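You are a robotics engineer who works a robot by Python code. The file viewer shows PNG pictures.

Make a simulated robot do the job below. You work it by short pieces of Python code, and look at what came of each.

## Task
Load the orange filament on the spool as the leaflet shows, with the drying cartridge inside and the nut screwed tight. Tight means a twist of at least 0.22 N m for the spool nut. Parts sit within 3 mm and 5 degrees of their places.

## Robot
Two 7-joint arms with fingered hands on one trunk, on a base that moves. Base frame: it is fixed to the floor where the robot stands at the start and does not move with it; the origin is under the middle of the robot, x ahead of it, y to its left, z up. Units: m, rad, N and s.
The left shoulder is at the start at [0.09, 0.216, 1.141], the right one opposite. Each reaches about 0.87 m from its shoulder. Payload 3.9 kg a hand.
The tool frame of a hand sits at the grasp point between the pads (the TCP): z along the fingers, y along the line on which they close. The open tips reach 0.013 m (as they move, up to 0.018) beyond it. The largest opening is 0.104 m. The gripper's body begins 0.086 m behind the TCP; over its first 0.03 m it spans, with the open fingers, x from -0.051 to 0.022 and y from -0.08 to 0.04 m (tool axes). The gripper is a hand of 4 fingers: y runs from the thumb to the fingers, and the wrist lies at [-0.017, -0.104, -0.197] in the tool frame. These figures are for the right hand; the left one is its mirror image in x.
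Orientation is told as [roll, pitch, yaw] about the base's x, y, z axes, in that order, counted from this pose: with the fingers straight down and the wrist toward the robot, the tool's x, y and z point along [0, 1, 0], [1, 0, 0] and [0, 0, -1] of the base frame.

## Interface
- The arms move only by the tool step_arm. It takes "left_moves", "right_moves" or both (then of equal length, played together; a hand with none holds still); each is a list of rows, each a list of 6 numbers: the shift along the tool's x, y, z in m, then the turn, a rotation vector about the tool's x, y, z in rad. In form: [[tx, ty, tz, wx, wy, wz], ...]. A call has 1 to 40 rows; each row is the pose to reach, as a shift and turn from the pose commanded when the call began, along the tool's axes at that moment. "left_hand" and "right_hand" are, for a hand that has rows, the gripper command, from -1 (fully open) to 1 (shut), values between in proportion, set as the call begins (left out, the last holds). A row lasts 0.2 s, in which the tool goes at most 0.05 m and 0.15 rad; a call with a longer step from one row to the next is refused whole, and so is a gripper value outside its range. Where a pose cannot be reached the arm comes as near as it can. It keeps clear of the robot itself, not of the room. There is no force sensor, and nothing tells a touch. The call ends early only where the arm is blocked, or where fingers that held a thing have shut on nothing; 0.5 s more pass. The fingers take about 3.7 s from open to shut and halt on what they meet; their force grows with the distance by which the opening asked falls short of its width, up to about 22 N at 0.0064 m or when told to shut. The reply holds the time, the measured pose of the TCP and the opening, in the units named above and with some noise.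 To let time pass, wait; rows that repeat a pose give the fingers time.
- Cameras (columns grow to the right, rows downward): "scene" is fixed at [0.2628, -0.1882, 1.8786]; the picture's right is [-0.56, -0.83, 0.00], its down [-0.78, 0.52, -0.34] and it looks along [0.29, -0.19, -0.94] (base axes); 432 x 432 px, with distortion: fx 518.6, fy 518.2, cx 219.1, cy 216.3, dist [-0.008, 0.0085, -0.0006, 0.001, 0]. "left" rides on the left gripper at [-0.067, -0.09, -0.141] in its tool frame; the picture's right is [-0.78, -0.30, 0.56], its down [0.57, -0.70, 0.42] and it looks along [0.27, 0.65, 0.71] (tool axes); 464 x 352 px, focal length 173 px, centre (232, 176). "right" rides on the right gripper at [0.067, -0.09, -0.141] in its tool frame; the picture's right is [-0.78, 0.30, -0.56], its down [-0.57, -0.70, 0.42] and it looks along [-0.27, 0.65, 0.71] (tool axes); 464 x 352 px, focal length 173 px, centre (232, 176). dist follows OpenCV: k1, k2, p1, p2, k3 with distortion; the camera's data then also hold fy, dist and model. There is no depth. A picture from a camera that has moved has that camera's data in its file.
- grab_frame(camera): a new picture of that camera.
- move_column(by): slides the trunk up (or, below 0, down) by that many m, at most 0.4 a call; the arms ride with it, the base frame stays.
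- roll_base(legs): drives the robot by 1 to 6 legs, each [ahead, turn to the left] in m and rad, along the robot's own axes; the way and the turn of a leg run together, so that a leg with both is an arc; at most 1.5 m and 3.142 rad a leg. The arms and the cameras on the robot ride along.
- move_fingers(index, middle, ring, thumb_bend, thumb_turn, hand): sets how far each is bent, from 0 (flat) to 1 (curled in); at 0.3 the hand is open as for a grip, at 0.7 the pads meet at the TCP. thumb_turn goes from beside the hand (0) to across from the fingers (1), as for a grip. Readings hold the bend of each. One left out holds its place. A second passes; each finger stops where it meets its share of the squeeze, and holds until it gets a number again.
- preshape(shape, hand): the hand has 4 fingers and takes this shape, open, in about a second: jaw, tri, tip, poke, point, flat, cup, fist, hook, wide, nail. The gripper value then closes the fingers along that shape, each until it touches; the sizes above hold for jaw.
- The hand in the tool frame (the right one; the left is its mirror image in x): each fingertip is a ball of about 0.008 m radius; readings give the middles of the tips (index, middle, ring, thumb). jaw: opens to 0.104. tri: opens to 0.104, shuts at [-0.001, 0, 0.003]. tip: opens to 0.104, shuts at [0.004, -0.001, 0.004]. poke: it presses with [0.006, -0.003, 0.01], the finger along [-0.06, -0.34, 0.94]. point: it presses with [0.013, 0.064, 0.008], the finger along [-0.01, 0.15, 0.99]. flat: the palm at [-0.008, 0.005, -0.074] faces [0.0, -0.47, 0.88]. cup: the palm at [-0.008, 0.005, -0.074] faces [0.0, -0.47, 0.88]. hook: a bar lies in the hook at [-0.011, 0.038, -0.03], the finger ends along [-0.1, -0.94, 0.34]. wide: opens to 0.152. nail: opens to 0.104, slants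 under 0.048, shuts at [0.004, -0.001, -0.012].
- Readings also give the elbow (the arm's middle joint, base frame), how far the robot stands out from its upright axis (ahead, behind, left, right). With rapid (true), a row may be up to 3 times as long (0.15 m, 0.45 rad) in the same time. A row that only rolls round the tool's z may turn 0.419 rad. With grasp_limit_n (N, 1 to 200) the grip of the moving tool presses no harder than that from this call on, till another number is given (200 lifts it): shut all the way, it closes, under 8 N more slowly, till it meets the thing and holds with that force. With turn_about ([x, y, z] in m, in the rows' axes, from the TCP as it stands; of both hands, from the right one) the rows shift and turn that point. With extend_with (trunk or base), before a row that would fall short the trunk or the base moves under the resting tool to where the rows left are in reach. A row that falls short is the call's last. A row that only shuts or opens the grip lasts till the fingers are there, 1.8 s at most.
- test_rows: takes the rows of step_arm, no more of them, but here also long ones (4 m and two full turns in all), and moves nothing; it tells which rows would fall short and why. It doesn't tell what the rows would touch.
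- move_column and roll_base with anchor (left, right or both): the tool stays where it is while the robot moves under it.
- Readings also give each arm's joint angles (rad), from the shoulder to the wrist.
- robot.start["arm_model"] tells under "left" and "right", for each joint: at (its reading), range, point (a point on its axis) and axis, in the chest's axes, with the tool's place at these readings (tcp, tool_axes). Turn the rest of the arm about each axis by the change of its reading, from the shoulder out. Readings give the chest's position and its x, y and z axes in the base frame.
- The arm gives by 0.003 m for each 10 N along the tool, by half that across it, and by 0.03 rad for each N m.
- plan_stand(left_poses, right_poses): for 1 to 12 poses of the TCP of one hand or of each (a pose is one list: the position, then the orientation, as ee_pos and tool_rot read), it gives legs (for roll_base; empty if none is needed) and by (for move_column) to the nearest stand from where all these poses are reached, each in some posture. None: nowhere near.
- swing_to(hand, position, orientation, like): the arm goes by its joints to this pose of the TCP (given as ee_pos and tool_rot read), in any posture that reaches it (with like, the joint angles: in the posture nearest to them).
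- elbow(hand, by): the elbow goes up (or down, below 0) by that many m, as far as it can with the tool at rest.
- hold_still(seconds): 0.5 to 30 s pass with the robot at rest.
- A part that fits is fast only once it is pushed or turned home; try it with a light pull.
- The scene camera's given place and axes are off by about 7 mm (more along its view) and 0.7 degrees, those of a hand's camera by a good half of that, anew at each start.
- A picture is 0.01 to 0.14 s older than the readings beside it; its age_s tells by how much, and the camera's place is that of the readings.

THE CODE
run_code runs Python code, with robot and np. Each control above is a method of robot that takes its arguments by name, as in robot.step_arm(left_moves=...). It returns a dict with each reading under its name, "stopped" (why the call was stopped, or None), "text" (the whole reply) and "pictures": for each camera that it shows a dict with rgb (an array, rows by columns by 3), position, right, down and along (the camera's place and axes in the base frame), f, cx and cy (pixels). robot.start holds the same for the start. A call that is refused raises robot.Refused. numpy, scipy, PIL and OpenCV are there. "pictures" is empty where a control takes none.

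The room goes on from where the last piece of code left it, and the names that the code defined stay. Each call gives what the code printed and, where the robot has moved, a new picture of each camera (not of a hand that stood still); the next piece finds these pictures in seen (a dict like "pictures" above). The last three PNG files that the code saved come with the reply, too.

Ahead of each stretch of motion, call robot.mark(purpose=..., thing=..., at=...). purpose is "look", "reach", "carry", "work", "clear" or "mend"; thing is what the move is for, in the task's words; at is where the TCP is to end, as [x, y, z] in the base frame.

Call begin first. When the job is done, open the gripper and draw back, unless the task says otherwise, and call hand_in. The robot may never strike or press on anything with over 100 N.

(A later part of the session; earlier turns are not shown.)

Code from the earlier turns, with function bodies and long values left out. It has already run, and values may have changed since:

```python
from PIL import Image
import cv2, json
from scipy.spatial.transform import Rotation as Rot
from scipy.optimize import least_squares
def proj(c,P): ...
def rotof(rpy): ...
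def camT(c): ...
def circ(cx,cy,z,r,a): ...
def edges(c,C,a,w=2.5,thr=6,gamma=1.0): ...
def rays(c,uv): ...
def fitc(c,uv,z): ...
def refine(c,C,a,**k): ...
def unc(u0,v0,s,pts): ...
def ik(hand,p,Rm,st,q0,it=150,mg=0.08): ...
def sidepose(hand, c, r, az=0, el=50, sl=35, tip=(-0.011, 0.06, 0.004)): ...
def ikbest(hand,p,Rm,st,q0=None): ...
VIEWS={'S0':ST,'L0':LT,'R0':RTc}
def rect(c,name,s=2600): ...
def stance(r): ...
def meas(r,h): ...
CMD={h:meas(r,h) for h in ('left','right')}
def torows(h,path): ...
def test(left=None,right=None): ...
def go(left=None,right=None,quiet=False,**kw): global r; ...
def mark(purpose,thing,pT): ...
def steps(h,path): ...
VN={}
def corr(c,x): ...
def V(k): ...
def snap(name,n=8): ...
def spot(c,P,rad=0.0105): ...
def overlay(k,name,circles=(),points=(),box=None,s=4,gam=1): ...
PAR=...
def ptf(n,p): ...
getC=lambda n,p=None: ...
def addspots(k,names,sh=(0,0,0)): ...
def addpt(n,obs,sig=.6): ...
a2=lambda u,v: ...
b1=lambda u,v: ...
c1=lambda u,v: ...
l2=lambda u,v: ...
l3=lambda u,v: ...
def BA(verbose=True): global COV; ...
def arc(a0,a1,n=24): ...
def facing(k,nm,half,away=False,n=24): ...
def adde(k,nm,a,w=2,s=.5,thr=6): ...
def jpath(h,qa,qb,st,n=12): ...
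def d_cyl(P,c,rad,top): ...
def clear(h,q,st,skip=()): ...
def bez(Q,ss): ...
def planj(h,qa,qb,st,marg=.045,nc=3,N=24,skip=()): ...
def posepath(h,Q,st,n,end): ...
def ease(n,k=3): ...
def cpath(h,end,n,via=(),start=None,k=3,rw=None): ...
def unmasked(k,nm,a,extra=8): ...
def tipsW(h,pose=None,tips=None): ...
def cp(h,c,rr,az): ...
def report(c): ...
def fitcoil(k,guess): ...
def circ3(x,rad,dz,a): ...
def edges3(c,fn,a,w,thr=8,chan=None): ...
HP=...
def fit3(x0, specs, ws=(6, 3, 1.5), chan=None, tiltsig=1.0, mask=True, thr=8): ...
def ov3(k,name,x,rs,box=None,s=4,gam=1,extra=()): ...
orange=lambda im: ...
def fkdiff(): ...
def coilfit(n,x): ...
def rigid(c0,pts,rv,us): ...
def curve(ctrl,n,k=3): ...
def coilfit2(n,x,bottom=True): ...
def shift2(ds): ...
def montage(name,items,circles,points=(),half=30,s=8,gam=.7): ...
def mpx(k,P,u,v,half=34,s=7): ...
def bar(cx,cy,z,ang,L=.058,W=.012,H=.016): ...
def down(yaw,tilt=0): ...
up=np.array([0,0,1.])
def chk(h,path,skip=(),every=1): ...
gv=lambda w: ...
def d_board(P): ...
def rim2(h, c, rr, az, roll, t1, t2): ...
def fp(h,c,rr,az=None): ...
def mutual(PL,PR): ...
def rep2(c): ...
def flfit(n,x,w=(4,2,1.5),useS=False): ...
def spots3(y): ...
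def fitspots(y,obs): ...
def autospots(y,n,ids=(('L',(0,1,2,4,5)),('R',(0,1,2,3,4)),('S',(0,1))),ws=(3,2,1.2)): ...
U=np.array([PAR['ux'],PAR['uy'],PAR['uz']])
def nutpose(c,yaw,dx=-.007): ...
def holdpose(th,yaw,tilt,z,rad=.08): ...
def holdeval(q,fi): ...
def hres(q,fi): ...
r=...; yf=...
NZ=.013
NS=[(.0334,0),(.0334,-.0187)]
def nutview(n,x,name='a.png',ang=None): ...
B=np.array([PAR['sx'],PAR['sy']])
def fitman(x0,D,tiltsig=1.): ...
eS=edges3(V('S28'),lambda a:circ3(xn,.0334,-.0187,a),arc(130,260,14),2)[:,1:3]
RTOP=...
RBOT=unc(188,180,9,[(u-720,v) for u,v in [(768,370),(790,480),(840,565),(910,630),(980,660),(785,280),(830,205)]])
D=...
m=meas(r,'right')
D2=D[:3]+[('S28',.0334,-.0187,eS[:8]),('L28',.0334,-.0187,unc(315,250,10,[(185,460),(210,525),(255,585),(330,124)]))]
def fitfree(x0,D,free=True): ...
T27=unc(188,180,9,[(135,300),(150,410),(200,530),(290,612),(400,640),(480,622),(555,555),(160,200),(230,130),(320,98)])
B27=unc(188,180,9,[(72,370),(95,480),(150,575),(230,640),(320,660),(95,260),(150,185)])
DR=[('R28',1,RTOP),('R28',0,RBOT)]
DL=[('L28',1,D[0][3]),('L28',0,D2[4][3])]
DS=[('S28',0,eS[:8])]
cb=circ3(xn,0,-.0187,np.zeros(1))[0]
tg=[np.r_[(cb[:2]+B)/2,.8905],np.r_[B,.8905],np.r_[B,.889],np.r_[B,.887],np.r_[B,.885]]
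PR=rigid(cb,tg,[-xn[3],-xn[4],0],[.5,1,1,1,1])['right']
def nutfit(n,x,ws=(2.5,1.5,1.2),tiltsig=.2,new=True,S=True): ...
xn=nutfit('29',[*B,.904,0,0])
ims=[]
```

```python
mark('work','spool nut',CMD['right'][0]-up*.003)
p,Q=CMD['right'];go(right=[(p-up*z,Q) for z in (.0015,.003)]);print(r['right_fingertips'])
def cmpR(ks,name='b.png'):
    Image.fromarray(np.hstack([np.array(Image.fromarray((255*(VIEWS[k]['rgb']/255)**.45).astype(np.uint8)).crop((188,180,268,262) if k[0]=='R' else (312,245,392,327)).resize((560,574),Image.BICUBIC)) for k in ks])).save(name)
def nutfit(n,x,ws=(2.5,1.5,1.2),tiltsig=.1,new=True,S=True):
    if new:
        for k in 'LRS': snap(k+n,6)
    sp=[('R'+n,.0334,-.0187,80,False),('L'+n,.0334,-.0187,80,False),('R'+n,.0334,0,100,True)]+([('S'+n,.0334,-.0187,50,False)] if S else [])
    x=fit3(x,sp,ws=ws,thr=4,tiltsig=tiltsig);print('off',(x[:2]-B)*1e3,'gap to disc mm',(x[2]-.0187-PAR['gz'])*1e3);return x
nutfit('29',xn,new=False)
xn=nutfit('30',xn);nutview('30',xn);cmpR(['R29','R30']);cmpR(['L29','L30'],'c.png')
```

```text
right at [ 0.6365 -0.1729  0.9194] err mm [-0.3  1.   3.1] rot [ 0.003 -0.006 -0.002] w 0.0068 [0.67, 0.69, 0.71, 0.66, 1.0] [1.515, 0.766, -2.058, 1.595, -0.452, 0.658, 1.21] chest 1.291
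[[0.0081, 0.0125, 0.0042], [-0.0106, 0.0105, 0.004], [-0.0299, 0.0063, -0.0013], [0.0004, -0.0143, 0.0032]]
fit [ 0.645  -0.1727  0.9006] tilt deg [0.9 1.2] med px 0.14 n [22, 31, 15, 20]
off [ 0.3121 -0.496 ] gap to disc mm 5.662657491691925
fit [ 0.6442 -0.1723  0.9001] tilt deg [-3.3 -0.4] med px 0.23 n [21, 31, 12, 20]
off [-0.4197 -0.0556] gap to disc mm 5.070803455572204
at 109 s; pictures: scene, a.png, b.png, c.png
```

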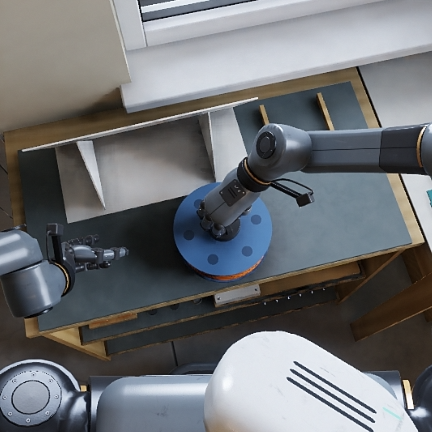

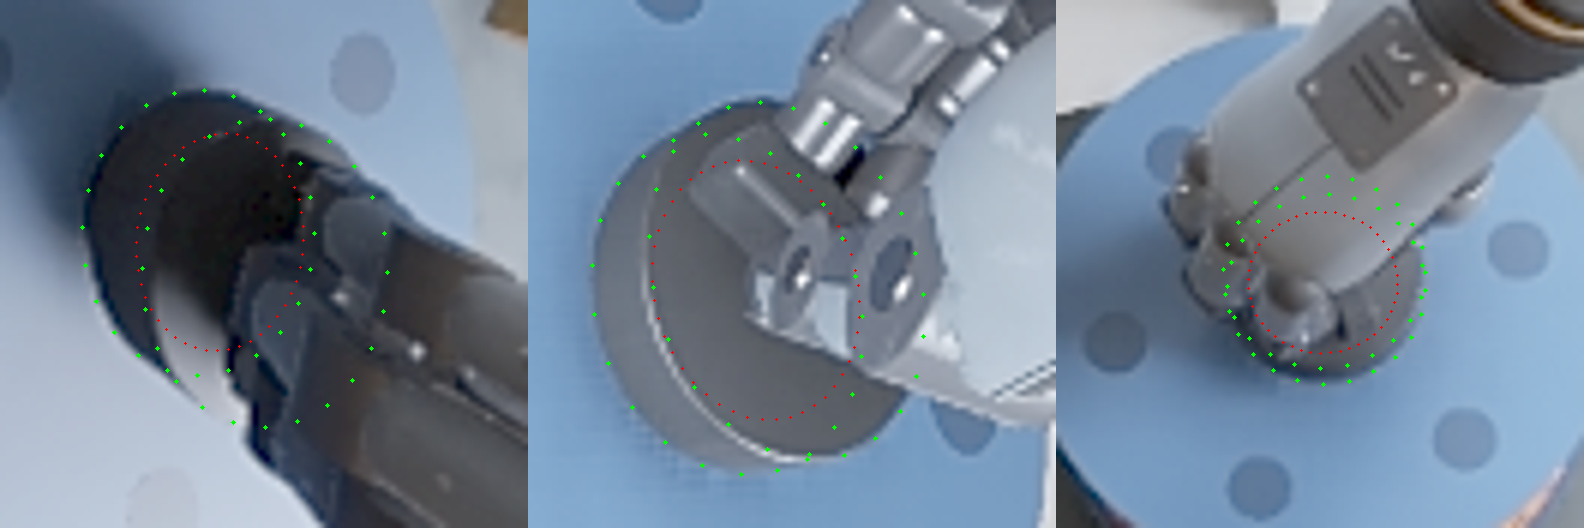

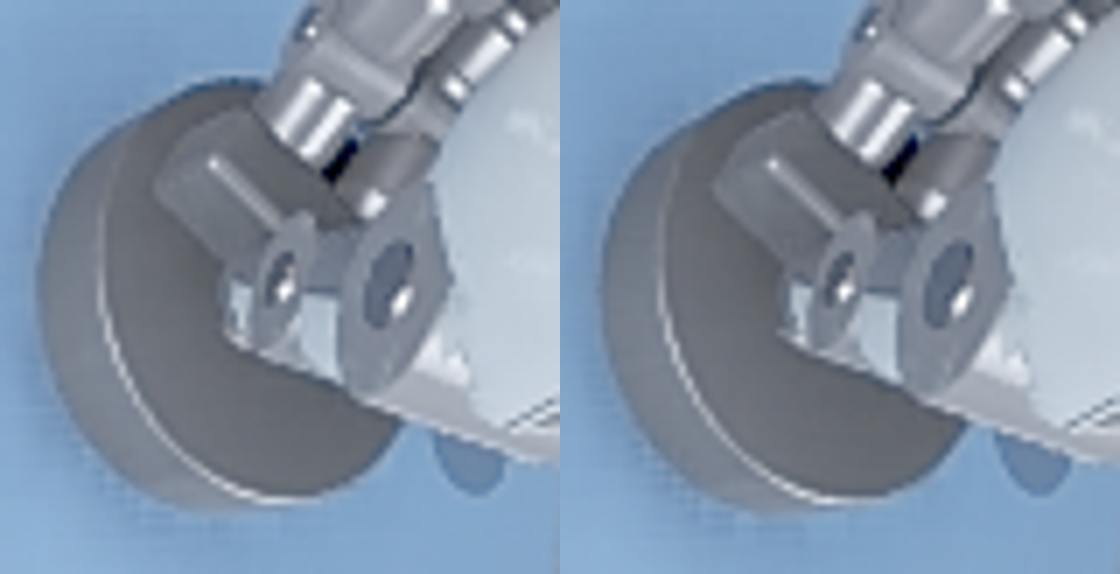

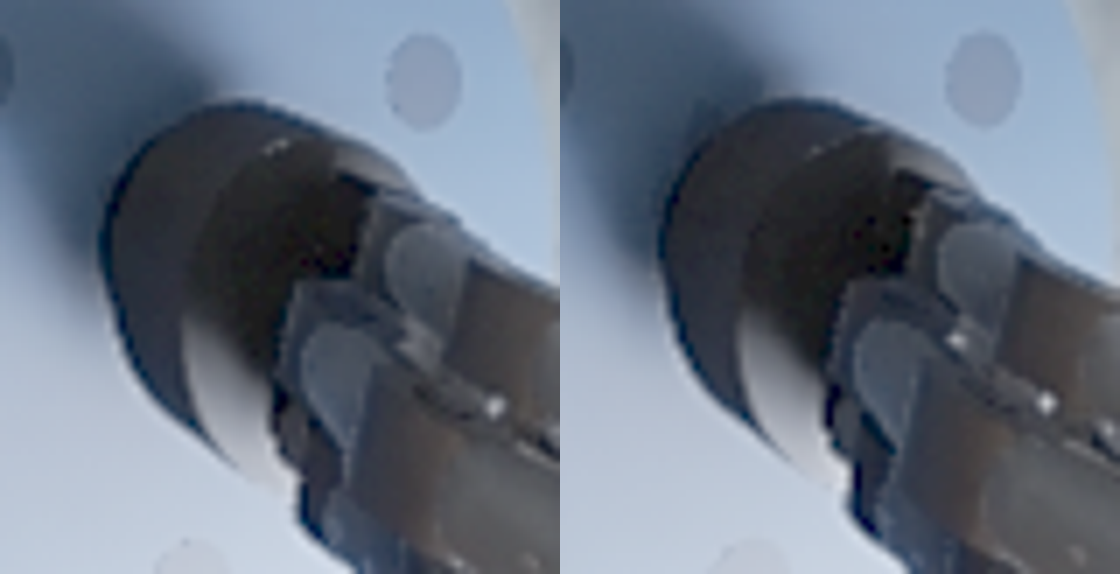

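```python
def turn(deg,dz,n,k=2):
    u=ease(n,k);c=np.r_[B,.9];return rigid(c,[c+up*dz*a for a in u],[0,0,-np.radians(deg)],u)['right']
def state(n):
    global xn,yf
    xn=nutfit(n,np.r_[xn[:3],0,0],tiltsig=.002,S=False)
    yf=autospots(yf,n,ids=(('L',range(6)),('R',[i for i in range(6) if cv2.pointPolygonTest(HP,tuple(map(float,proj(V('R'+n),spots3(yf)[i])[0])),True)<-12])))
PR=turn(180,-.001,24);chk('right',PR,('coil','hub','nut'));o=test(right=PR)
PR=turn(90,-.0003,12);mark('work','spool nut',PR[-1][0]);go(right=PR);print(r['right_fingertips']);state('31');nutview('31',xn);cmpR(['R30','R31'])
```

```text
right [0.084, 0.097, 0.112, 0.122, 0.116, 0.107, 0.099, 0.091, 0.084, 0.078, 0.074, 0.072, 0.072, 0.074, 0.077, 0.076, 0.074, 0.073, 0.075, 0.078, 0.083, 0.089, 0.091, 0.083] [ 1.51  0.33 -1.83  1.81  1.23 -1.7   2.81]
every row is in reach
right fingertips at the last pose, as now bent (base frame): [[0.557, -0.402, 0.912], [0.538, -0.4, 0.913], [0.52, -0.397, 0.92], [0.549, -0.376, 0.913]]
right at [ 0.6443 -0.1644  0.9178] err mm [1.3 0.  1.8] rot [-0.003 -0.008  0.003] w 0.0068 [0.67, 0.69, 0.71, 0.66, 1.0] [1.707, 0.665, -2.283, 2.138, 0.183, -0.827, 2.035] chest 1.2931
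[[0.0081, 0.0125, 0.0042], [-0.0106, 0.0105, 0.004], [-0.031, 0.0074, -0.0016], [0.0004, -0.0143, 0.0032]]
fit [ 0.6447 -0.1707  0.902 ] tilt deg [-0.  0.] med px 0.15 n [20, 32, 8]
off [0.0659 1.5004] gap to disc mm 7.032034207456683
[ 0.6443 -0.1696  0.8768] [ -0.04   0.05 -29.11] rms 0.74 9
at 112 s; pictures: scene, right, a.png, b.png
```

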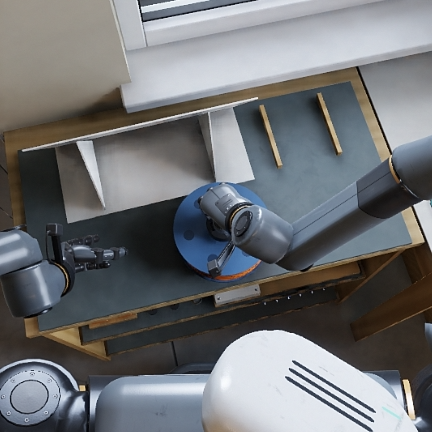

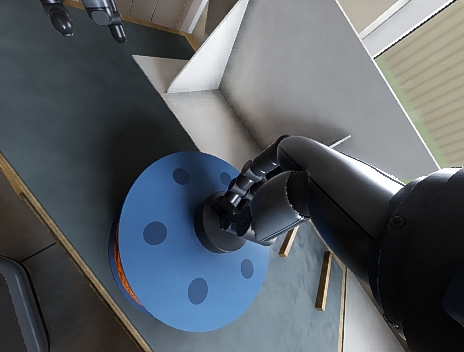

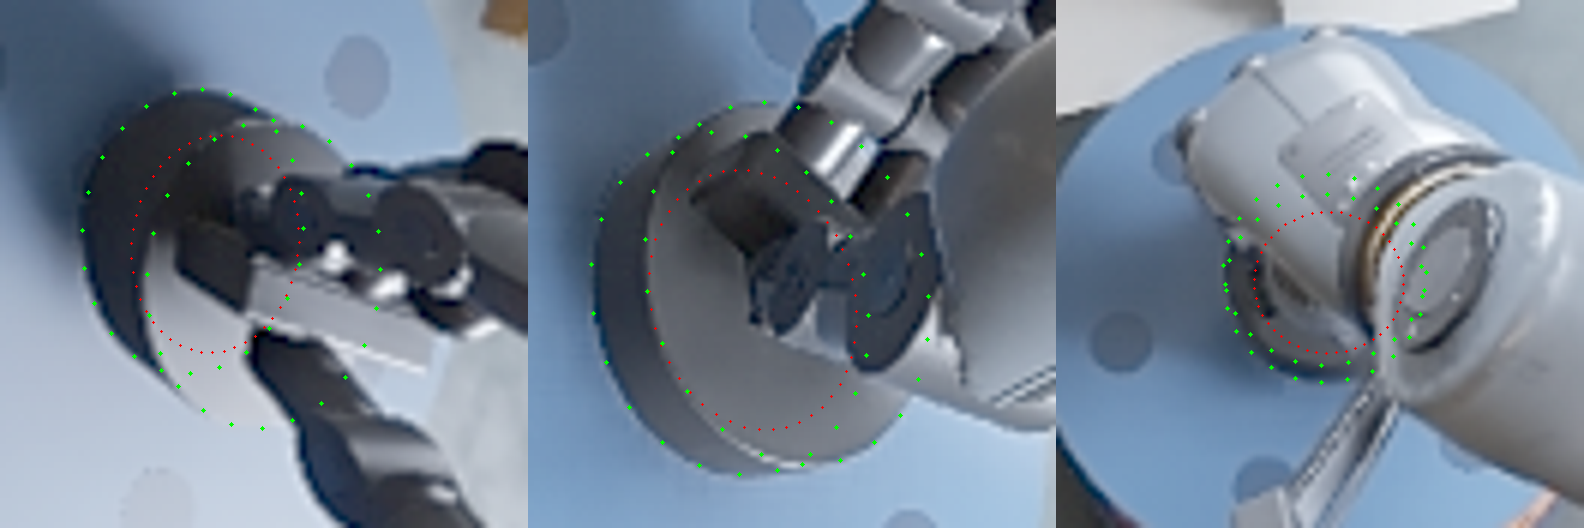

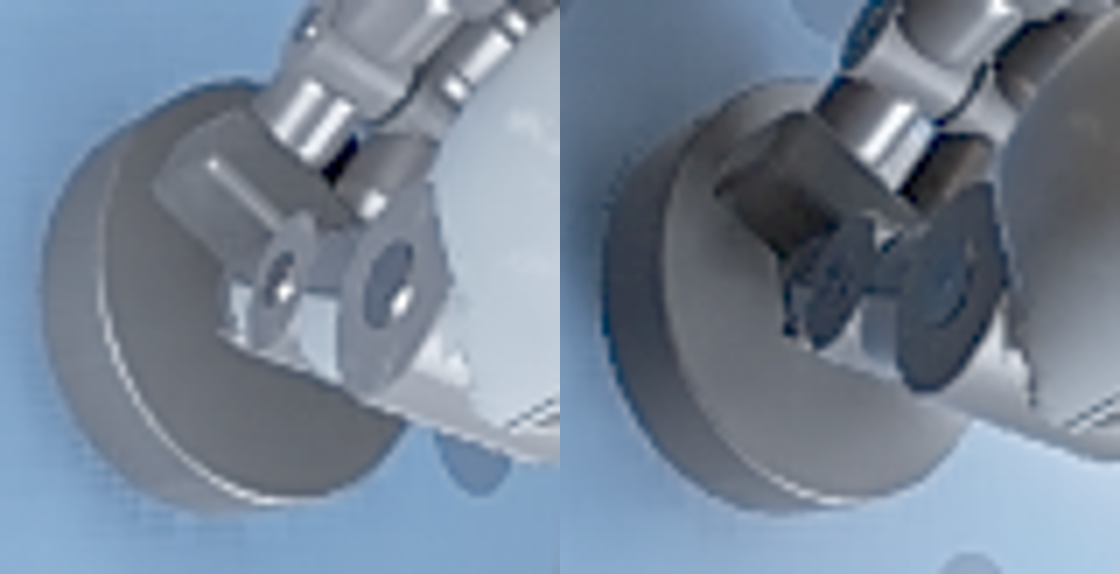

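```python
def nutz(n):
    c=V('L'+n);z=.9
    for w in (4,2,1.2):
        fn=lambda a,z=z:circ(*B,z-.0187,.0334,a);e=edges3(c,fn,arc(45,145,24),w,thr=6)
        z=least_squares(lambda y:((proj(c,circ(*B,y[0]-.0187,.0334,e[:,0]))-e[:,1:3])*e[:,3:]).sum(1),[z],loss='soft_l1',f_scale=.3,x_scale=.001).x[0]
    return z
def lfix(n):
    for k in ('position','right','down','along'): VIEWS['L'+n][k]=VIEWS['L28'][k]
    VN['L'+n]=VN['L28']
def state(n,new=True):
    global yf
    if new:
        for k in 'LRS': snap(k+n,6)
    y=autospots(yf,n,ids=(('L',(0,1,2,3,4)),));o=V('L'+n)['position'];c=o+(y[:3]-o)*(.8763-o[2])/(y[2]-o[2])
    print(n,'disc xy',c[:2],'nut gap mm',round((nutz(n)-.0187-.8763)*1e3,2))
PR=turn(90,-.001,12);mark('work','spool nut',PR[-1][0]);go(right=PR);print(r['right_fingertips'])
for n in ('29','30','31'): state(n,False)
state('32');xn=np.r_[B,nutz('32'),0,0];nutview('32',xn);cmpR(['R31','R32'])
```

```text
right at [ 0.6533 -0.1705  0.9167] err mm [0.9 0.  1.7] rot [-0.006  0.001 -0.003] w 0.0069 [0.67, 0.68, 0.7, 0.66, 1.0] [1.497, 0.326, -1.815, 1.808, 1.222, -1.721, 2.812] chest 1.2934
[[0.0081, 0.0125, 0.0042], [-0.0106, 0.0105, 0.004], [-0.03, 0.0078, 0.0], [0.0004, -0.0143, 0.0032]]
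[ 0.6435 -0.1695  0.8768] [ -0.01   0.01 -29.32] rms 0.03 5
29 disc xy [ 0.6435 -0.1701] nut gap mm 5.3
[ 0.6438 -0.1694  0.8767] [ -0.02  -0.02 -29.27] rms 0.05 5
30 disc xy [ 0.6438 -0.1699] nut gap mm 4.75
[ 0.6437 -0.1696  0.8766] [  0.02  -0.01 -29.28] rms 0.02 5
31 disc xy [ 0.6437 -0.1699] nut gap mm 4.64
[ 0.6436 -0.1693  0.8768] [  0.07  -0.07 -29.23] rms 0.04 5
32 disc xy [ 0.6437 -0.1698] nut gap mm 4.42
at 114 s; pictures: scene, right, a.png, b.png
```

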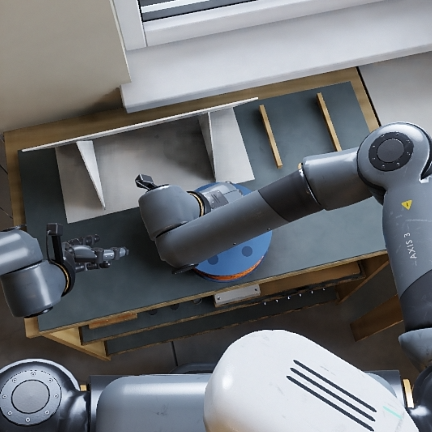

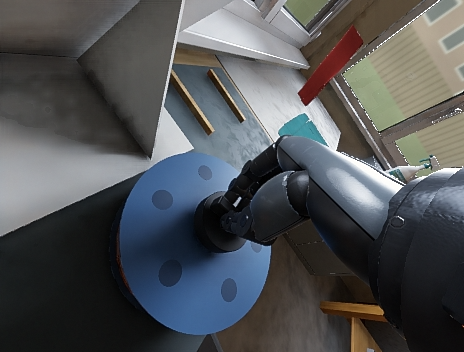

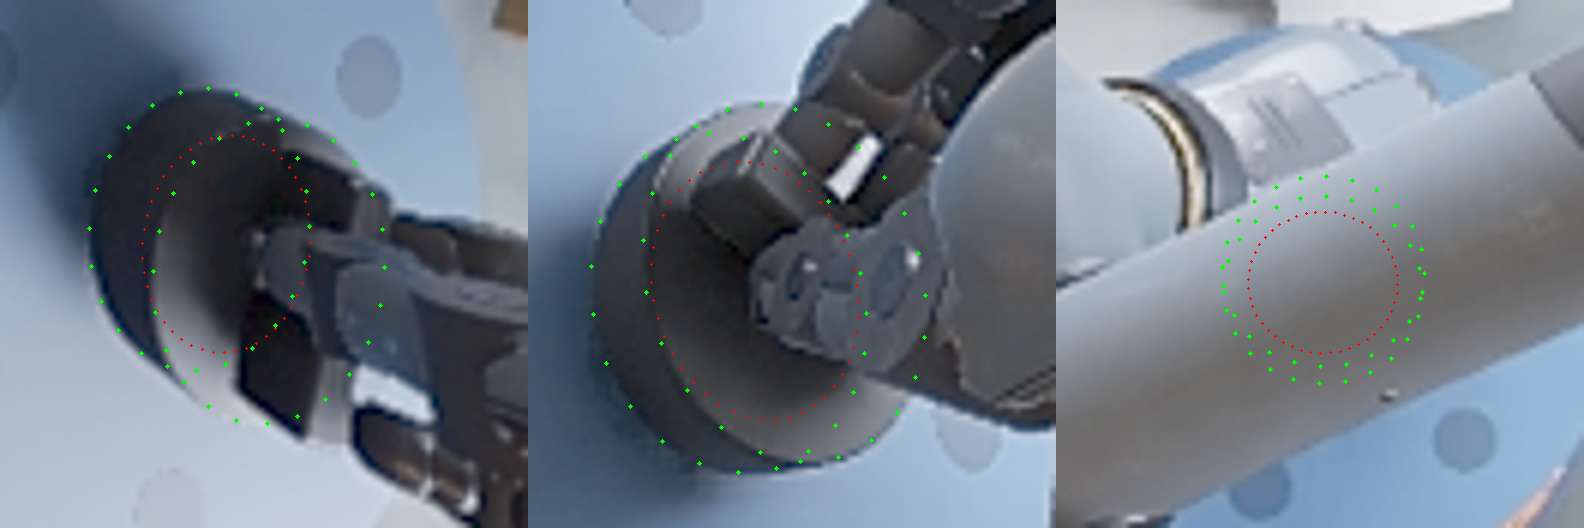

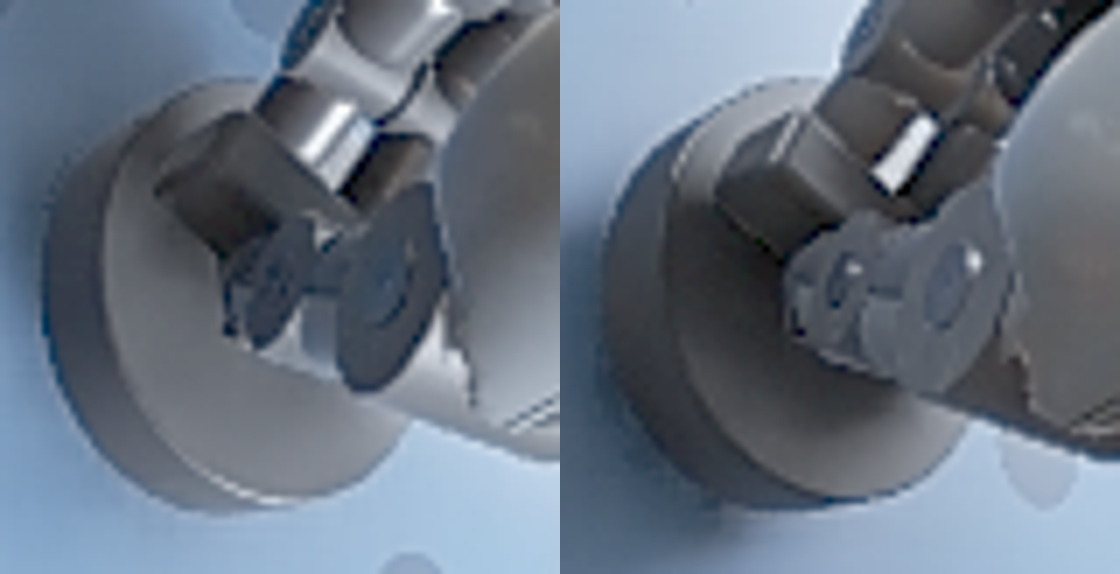

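```python
def yawof(Q): return np.degrees(np.arctan2(Q[1,1],Q[0,1]))
def rewind(yaw1,ztop,n=26):
    p0,Q0=CMD['right'];y0=yawof(Q0);Qt=Rot.from_matrix(down(y0).T@Q0).as_rotvec();pe=p0-nutpose([*B,p0[2]],y0)[0];z1=ztop+NZ;zh=ztop+.016+.018
    w=np.r_[0,.25,.6,np.ones(n-6),.6,.3,.05];u=np.cumsum(w)/w.sum();out=[]
    for i,a in enumerate(u):
        f0=[.5,.15,0][min(i,2)];f1=[1,.65,.25,.05,0][min(n-1-i,4)]
        p,Q=nutpose([*B,zh+(p0[2]-zh)*f0+(z1-zh)*f1],y0+(yaw1-y0)*a);k=max(0,1-3*a)
        out.append((p+pe*k,Q@Rot.from_rotvec(Qt*k).as_matrix()))
    return out
go(right=[(CMD['right'][0]+up*.0015,CMD['right'][1])],right_hand=gv(.028));state('33')
PR=rewind(110,nutz('33'));print(steps('right',PR));mark('reach','spool nut',PR[-1][0])
go(right=PR);state('34');xn=np.r_[B,nutz('34'),0,0];nutview('34',xn,ang=13)
```

```text
right at [ 0.6506 -0.171   0.9171] err mm [-1.8 -0.4  0.6] rot [-0.004  0.002 -0.003] w 0.0105 [0.65, 0.66, 0.69, 0.65, 1.0] [1.497, 0.33, -1.815, 1.813, 1.222, -1.719, 2.813] chest 1.2933
[ 0.6435 -0.1695  0.8767] [ -0.02  -0.01 -29.26] rms 0.04 5
33 disc xy [ 0.6436 -0.17  ] nut gap mm 4.54
(np.float64(0.008502762895560512), 0.14306206424689052)
right at [ 0.6377 -0.173   0.914 ] err mm [-0.2  1.2  1.5] rot [ 0.002 -0.    -0.001] w 0.0257 [0.59, 0.59, 0.6, 0.6, 1.0] [1.648, 0.665, -2.234, 1.576, -0.204, 0.653, 1.143] chest 1.2907
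[ 0.6436 -0.1696  0.8767] [ -0.08  -0.04 -29.28] rms 0.04 5
34 disc xy [ 0.6436 -0.17  ] nut gap mm 4.51
at 121 s; pictures: scene, right, a.png
```

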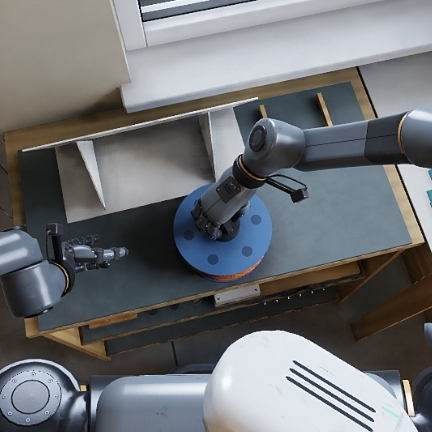

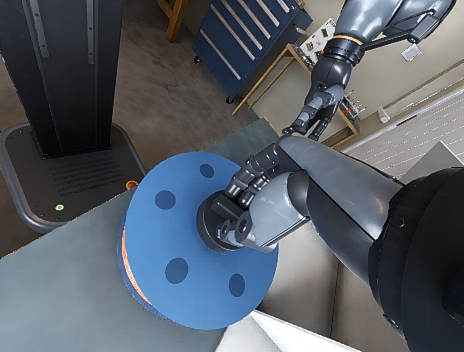

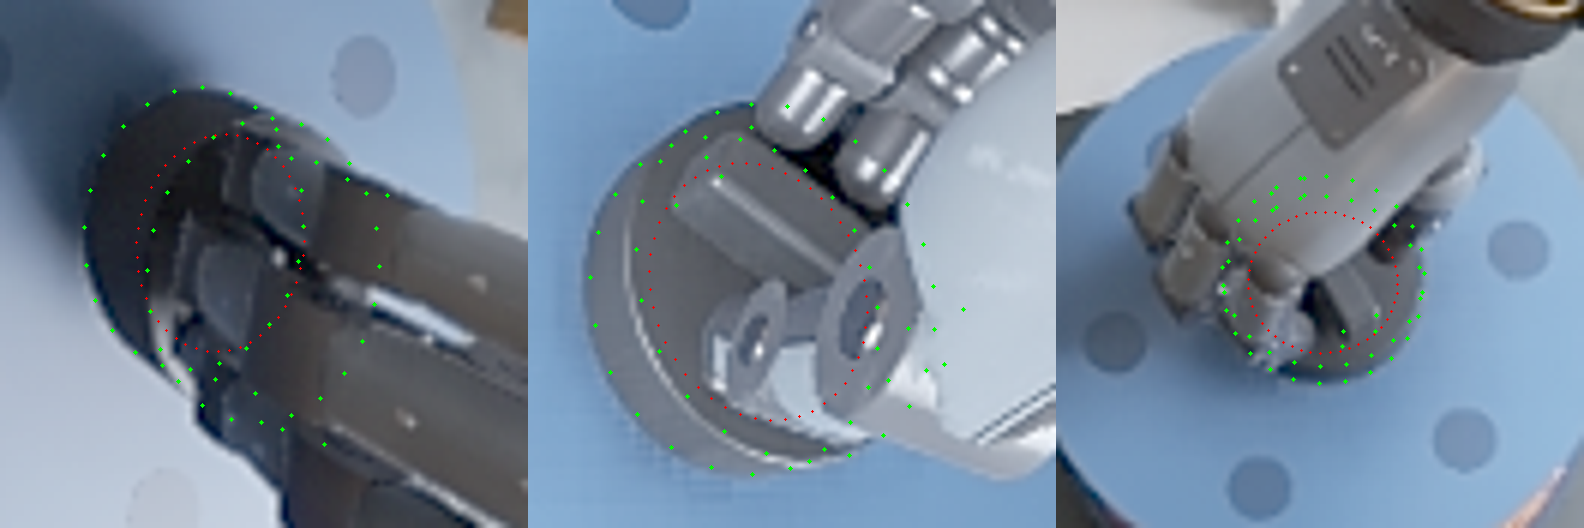

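```python
go(right=[CMD['right']],right_hand=1.0,quiet=True);print(r['right_fingertips'])
PR=turn(90,-.0022,12);mark('work','spool nut',PR[-1][0]);go(right=PR);print(r['right_fingertips']);state('35')
xn=np.r_[B,nutz('35'),0,0];nutview('35',xn,ang=13-90)
```

```text
[[0.0079, 0.0118, 0.0047], [-0.0111, 0.0107, 0.0045], [-0.0297, 0.0088, 0.0007], [0.0, -0.0146, 0.0033]]
right at [ 0.6435 -0.1641  0.9122] err mm [0.9 1.5 1.9] rot [ 0.002 -0.005  0.002] w 0.0062 [0.66, 0.68, 0.69, 0.66, 1.0] [1.58, 0.756, -2.185, 2.128, 0.192, -0.785, 1.955] chest 1.2914
[[0.0079, 0.0118, 0.0047], [-0.0111, 0.0107, 0.0045], [-0.0297, 0.0084, 0.0003], [0.0, -0.0146, 0.0033]]
[ 0.6436 -0.1697  0.8766] [ -0.02  -0.05 -29.28] rms 0.04 5
35 disc xy [ 0.6437 -0.17  ] nut gap mm 3.86
at 125 s; pictures: scene, right, a.png
```

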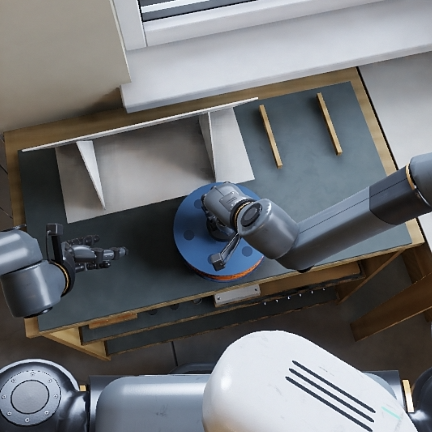

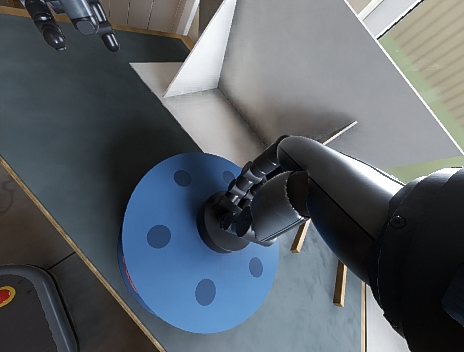

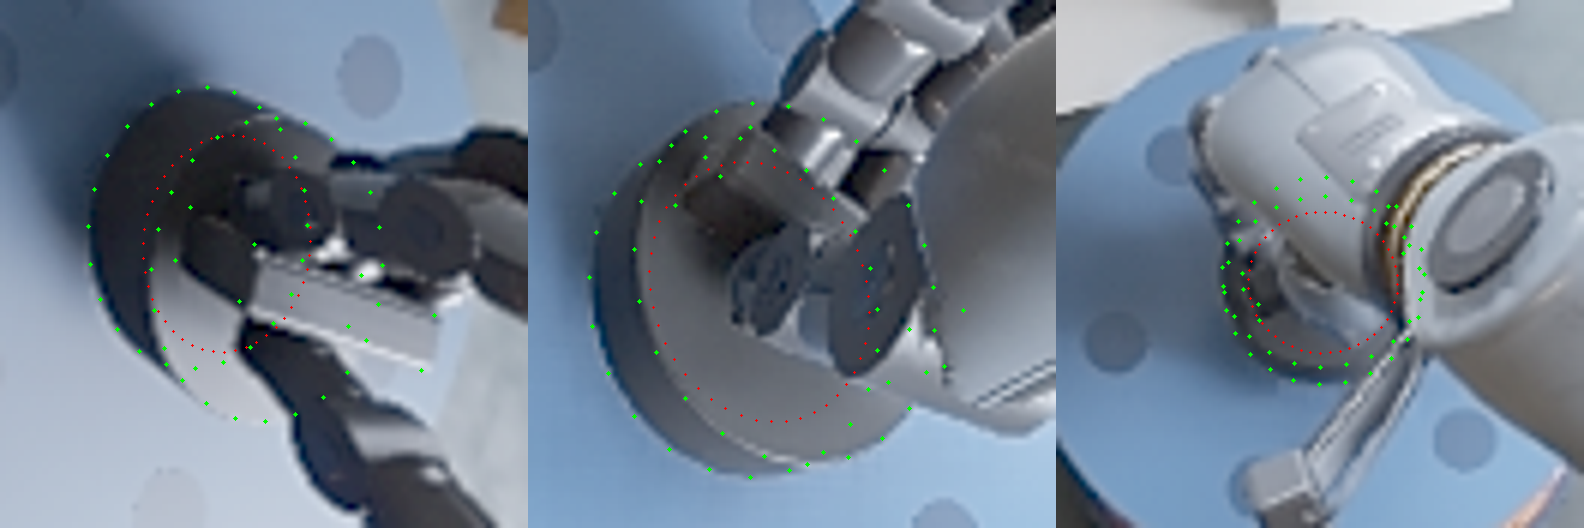

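```python
PR=turn(90,-.0007,12);mark('work','spool nut',PR[-1][0]);go(right=PR);print(r['right_fingertips']);state('36')
def regrip(n,yaw=110):
    go(right=[CMD['right']],right_hand=gv(.028),quiet=True)
    PR=rewind(yaw,nutz(n)-.0005);mark('reach','spool nut',PR[-1][0]);go(right=PR,quiet=True)
    go(right=[CMD['right']],right_hand=1.0);print(r['right_fingertips'])
if nutz('36')-.895>.0015 and not r['stopped']: regrip('36');state('37')
```

```text
right at [ 0.6527 -0.171   0.911 ] err mm [ 1.3 -0.8  1.4] rot [-0.005  0.003 -0.002] w 0.0058 [0.67, 0.68, 0.7, 0.66, 1.0] [1.351, 0.375, -1.733, 1.847, 1.051, -1.796, 2.85] chest 1.291
[[0.0079, 0.0118, 0.0047], [-0.011, 0.0109, 0.0036], [-0.0297, 0.0084, 0.0003], [0.0, -0.0146, 0.0033]]
[ 0.6435 -0.1697  0.8767] [ -0.06   0.   -29.33] rms 0.04 5
36 disc xy [ 0.6436 -0.1702] nut gap mm 3.2
right at [ 0.638  -0.1728  0.9109] err mm [0.1 1.5 0.2] rot [ 0.    -0.003 -0.001] w 0.0083 [0.67, 0.69, 0.7, 0.65, 1.0] [1.689, 0.634, -2.297, 1.59, -0.099, 0.63, 1.07] chest 1.2907
[[0.0077, 0.0121, 0.0042], [-0.0109, 0.0104, 0.004], [-0.0298, 0.0089, -0.0006], [-0.0009, -0.0145, 0.0018]]
[ 0.6435 -0.1695  0.8768] [  0.06  -0.   -29.33] rms 0.02 5
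37 disc xy [ 0.6435 -0.1702] nut gap mm 3.21
at 137 s; pictures: scene, right
```

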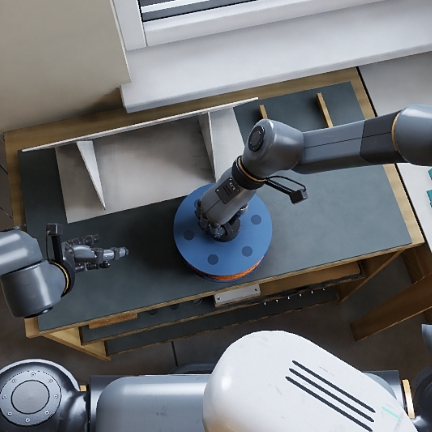

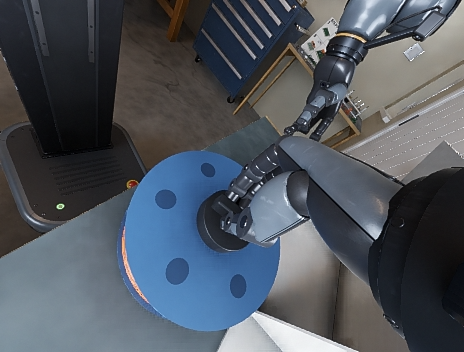

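```python
def discang(n): return np.degrees(autospots(yf,n,ids=(('L',(0,1,2,3,4)),))[5])
PR=turn(180,-.002,24);mark('work','spool nut',PR[-1][0]);go(right=PR);print(r['right_fingertips']);state('38')
if nutz('38')-.895<.0023 and abs(discang('38')+29.3)<1 and not r['stopped']: regrip('38');state('39');cmpR(['R37','R39'])
```

```text
right at [ 0.651  -0.1705  0.9093] err mm [-0.4 -0.3  0.6] rot [-0.002 -0.002  0.001] w 0.007 [0.67, 0.68, 0.7, 0.66, 1.0] [1.218, 0.379, -1.646, 1.84, 0.923, -1.887, 2.794] chest 1.2912
[[0.0077, 0.0121, 0.0042], [-0.0109, 0.0104, 0.004], [-0.0298, 0.0089, -0.0006], [0.0001, -0.0141, 0.0022]]
[ 0.6433 -0.1706  0.8757] [ -0.03  -0.06 -29.86] rms 0.03 5
38 disc xy [ 0.6433 -0.1699] nut gap mm 1.61
[ 0.6433 -0.1706  0.8757] [ -0.03  -0.06 -29.86] rms 0.03 5
right at [ 0.6368 -0.1732  0.9097] err mm [-1.1  1.1  0.6] rot [ 0.005 -0.002  0.   ] w 0.0098 [0.67, 0.68, 0.69, 0.66, 1.0] [1.731, 0.6, -2.363, 1.611, 0.033, 0.614, 0.97] chest 1.2931
[[0.0079, 0.0125, 0.0039], [-0.0114, 0.0111, 0.0029], [-0.0301, 0.0087, 0.0001], [-0.0002, -0.0128, 0.0014]]
[ 0.6437 -0.1709  0.8758] [  0.02   0.02 -29.95] rms 0.02 5
39 disc xy [ 0.6436 -0.1703] nut gap mm 1.85
at 151 s; pictures: scene, b.png
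```

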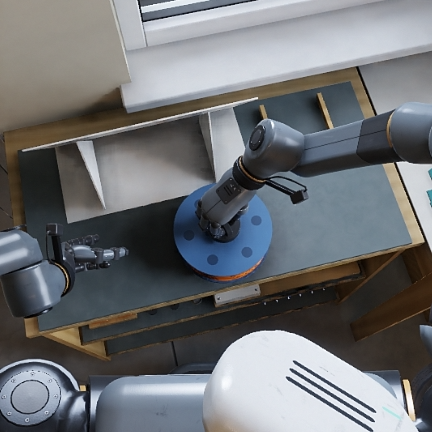

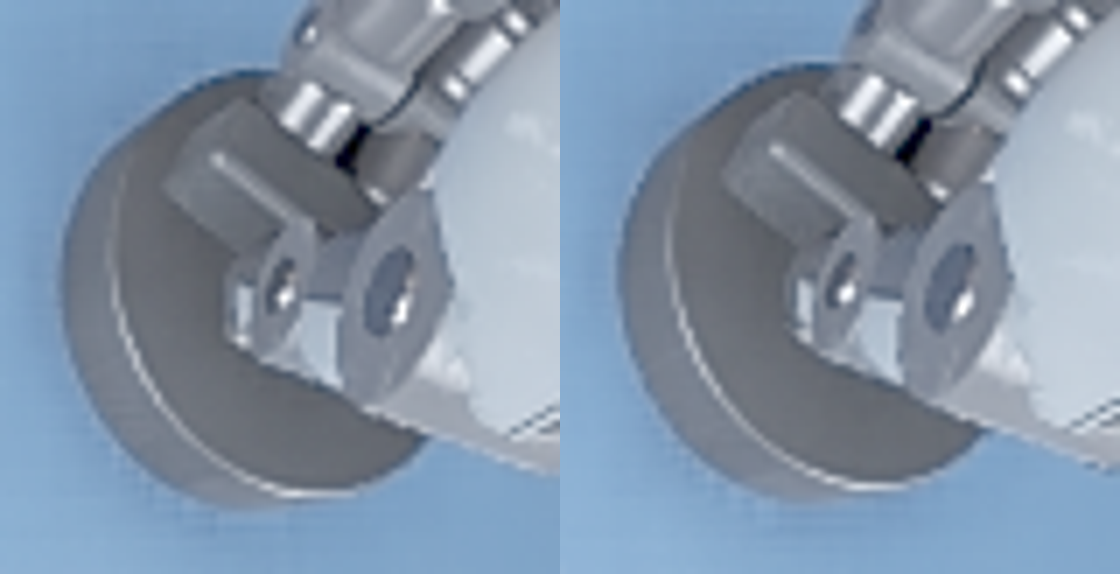

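```python
for n in ('37','38','39'): print(VIEWS['L'+n]['position'],VIEWS['L'+n]['along'],VIEWS['L'+n]['right'])
for n in ('34','37','39'): autospots(yf,n,ids=(('L',(0,1,2,3,4)),('R',(3,4,5,0)),('S',(2,3,4,5))))
Image.fromarray(np.clip(128+3*(VIEWS['L39']['rgb'].astype(float)-VIEWS['L37']['rgb']),0,255).astype(np.uint8)).crop((240,170,464,352)).resize((896,728),Image.BICUBIC).save('a.png')
PR=turn(45,-.0008,7);mark('work','spool nut',PR[-1][0]);go(right=PR);print(r['right_fingertips']);state('40');cmpR(['R39','R40'])
```

```text
[0.6199 0.0979 1.1052] [ 0.2069 -0.1353 -0.969 ] [ 0.582  -0.779   0.2331]
[0.6206 0.0958 1.1044] [ 0.2063 -0.1337 -0.9693] [ 0.5833 -0.7785  0.2316]
[0.6209 0.0964 1.1045] [ 0.2067 -0.1342 -0.9692] [ 0.5831 -0.7786  0.2322]
[ 0.6436 -0.1715  0.875 ] [ -0.18   0.15 -29.45] rms 0.32 13
[ 0.6435 -0.1704  0.8762] [ -0.05   0.07 -29.36] rms 0.2 13
[ 0.643  -0.1707  0.8759] [  0.19   0.04 -30.17] rms 0.28 13
right at [ 0.6386 -0.1691  0.9093] err mm [ 0.1 -0.1  1. ] rot [-0.001  0.004  0.005] w 0.0091 [0.67, 0.68, 0.69, 0.66, 1.0] [1.606, 0.822, -2.227, 1.963, 0.201, -0.089, 1.265] chest 1.2931
[[0.0083, 0.0118, 0.0036], [-0.0114, 0.0111, 0.0029], [-0.0301, 0.0087, 0.0001], [-0.0002, -0.0128, 0.0014]]
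[ 0.6437 -0.1705  0.876 ] [  0.2    0.02 -29.88] rms 0.04 5
40 disc xy [ 0.6437 -0.1702] nut gap mm 1.45
at 153 s; pictures: scene, right, a.png, b.png
```

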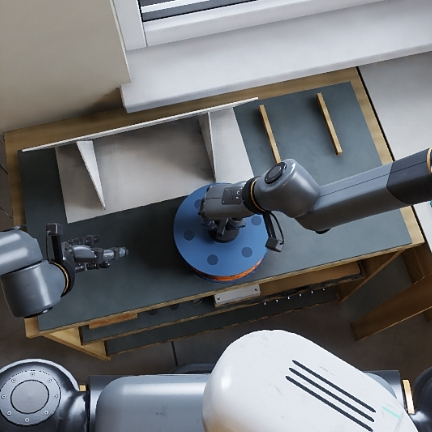

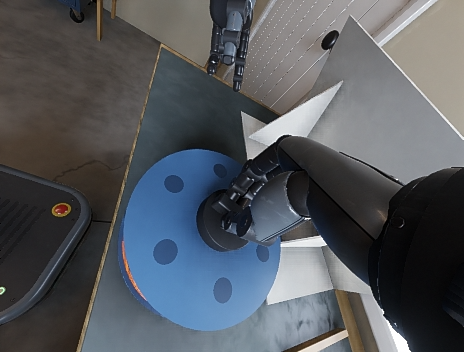

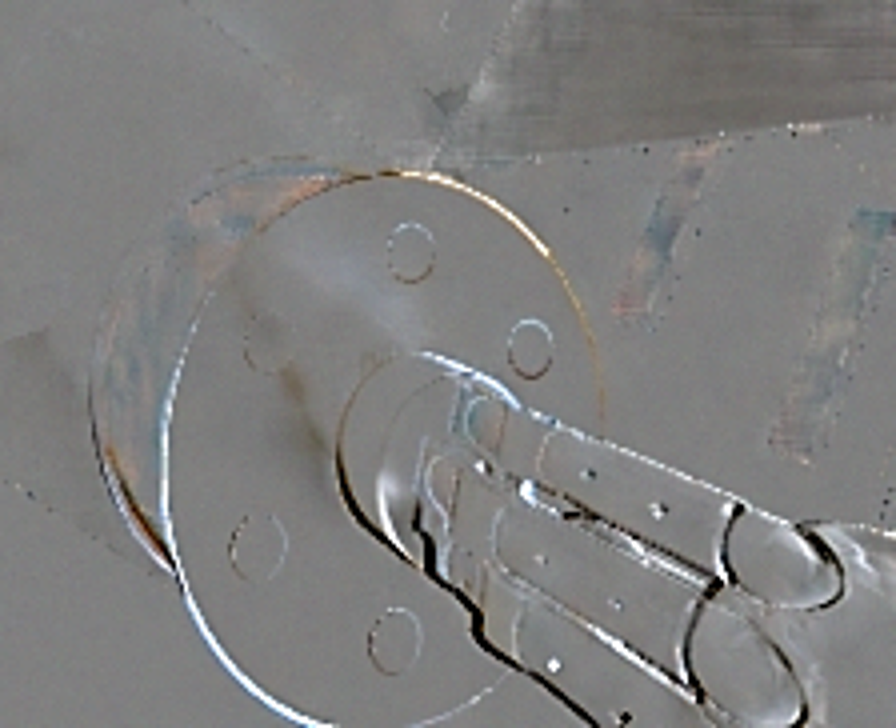

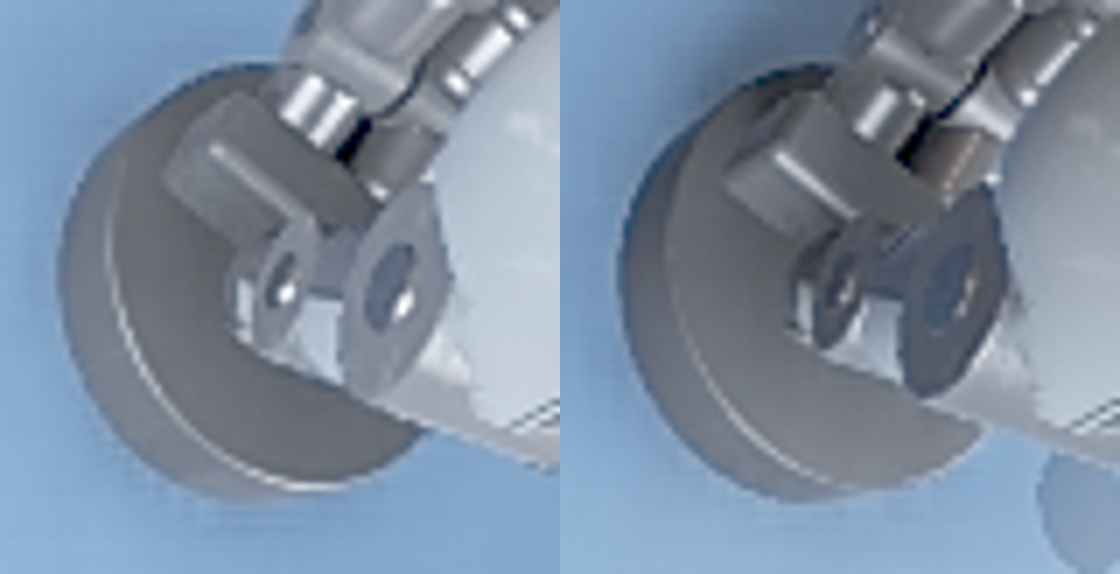

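```python
for n in ('41','42','43'):
    PR=turn(45,-.0004,7);mark('work','spool nut',PR[-1][0]);go(right=PR);print(r['right_fingertips']);state(n)
    if abs(discang(n)+29.9)>1.5 or r['stopped'] or r['right_fingertips'][2][1]>.012: break
cmpR(['R40','R'+n]);print(yawof(CMD['right'][1]))
```

```text
right at [ 0.6431 -0.1654  0.9089] err mm [0.5 0.1 1. ] rot [-0.001  0.003  0.002] w 0.0087 [0.67, 0.68, 0.69, 0.66, 1.0] [1.374, 0.822, -2.0, 2.136, 0.243, -0.862, 1.723] chest 1.2922
[[0.0073, 0.013, 0.0035], [-0.011, 0.0105, 0.0035], [-0.0301, 0.0087, 0.0001], [-0.0002, -0.0128, 0.0014]]
[ 0.6437 -0.1707  0.876 ] [  0.06   0.09 -30.  ] rms 0.05 5
41 disc xy [ 0.6437 -0.1703] nut gap mm 1.25
[ 0.6437 -0.1707  0.876 ] [  0.06   0.09 -30.  ] rms 0.05 5
right at [ 0.6469 -0.1657  0.9088] err mm [-1.1  0.4  1.3] rot [ 0.    -0.001 -0.004] w 0.0086 [0.67, 0.68, 0.7, 0.66, 1.0] [1.253, 0.593, -1.82, 2.075, 0.501, -1.52, 2.239] chest 1.2923
[[0.0075, 0.0121, 0.0042], [-0.011, 0.0105, 0.0035], [-0.0301, 0.0087, 0.0001], [-0.0002, -0.0128, 0.0014]]
[ 0.6435 -0.1691  0.875 ] [  0.01  -0.13 -29.95] rms 0.07 5
42 disc xy [ 0.6434 -0.1675] nut gap mm -1.8
[ 0.6435 -0.1691  0.875 ] [  0.01  -0.13 -29.95] rms 0.07 5
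right at [ 0.6508 -0.1694  0.9085] err mm [-0.6  0.8  1.4] rot [-0.     0.001  0.002] w 0.0086 [0.67, 0.68, 0.7, 0.66, 1.0] [1.103, 0.368, -1.567, 1.822, 0.808, -1.957, 2.719] chest 1.2923
[[0.0077, 0.0125, 0.0034], [-0.011, 0.0105, 0.0035], [-0.0301, 0.0087, 0.0001], [-0.0002, -0.0128, 0.0014]]
[ 0.6448 -0.1705  0.8765] [ -0.36  -0.26 -29.7 ] rms 0.13 5
43 disc xy [ 0.6448 -0.1707] nut gap mm 1.0
[ 0.6448 -0.1705  0.8765] [ -0.36  -0.26 -29.7 ] rms 0.13 5
-69.99999999999999
at 158 s; pictures: scene, right, b.png
```

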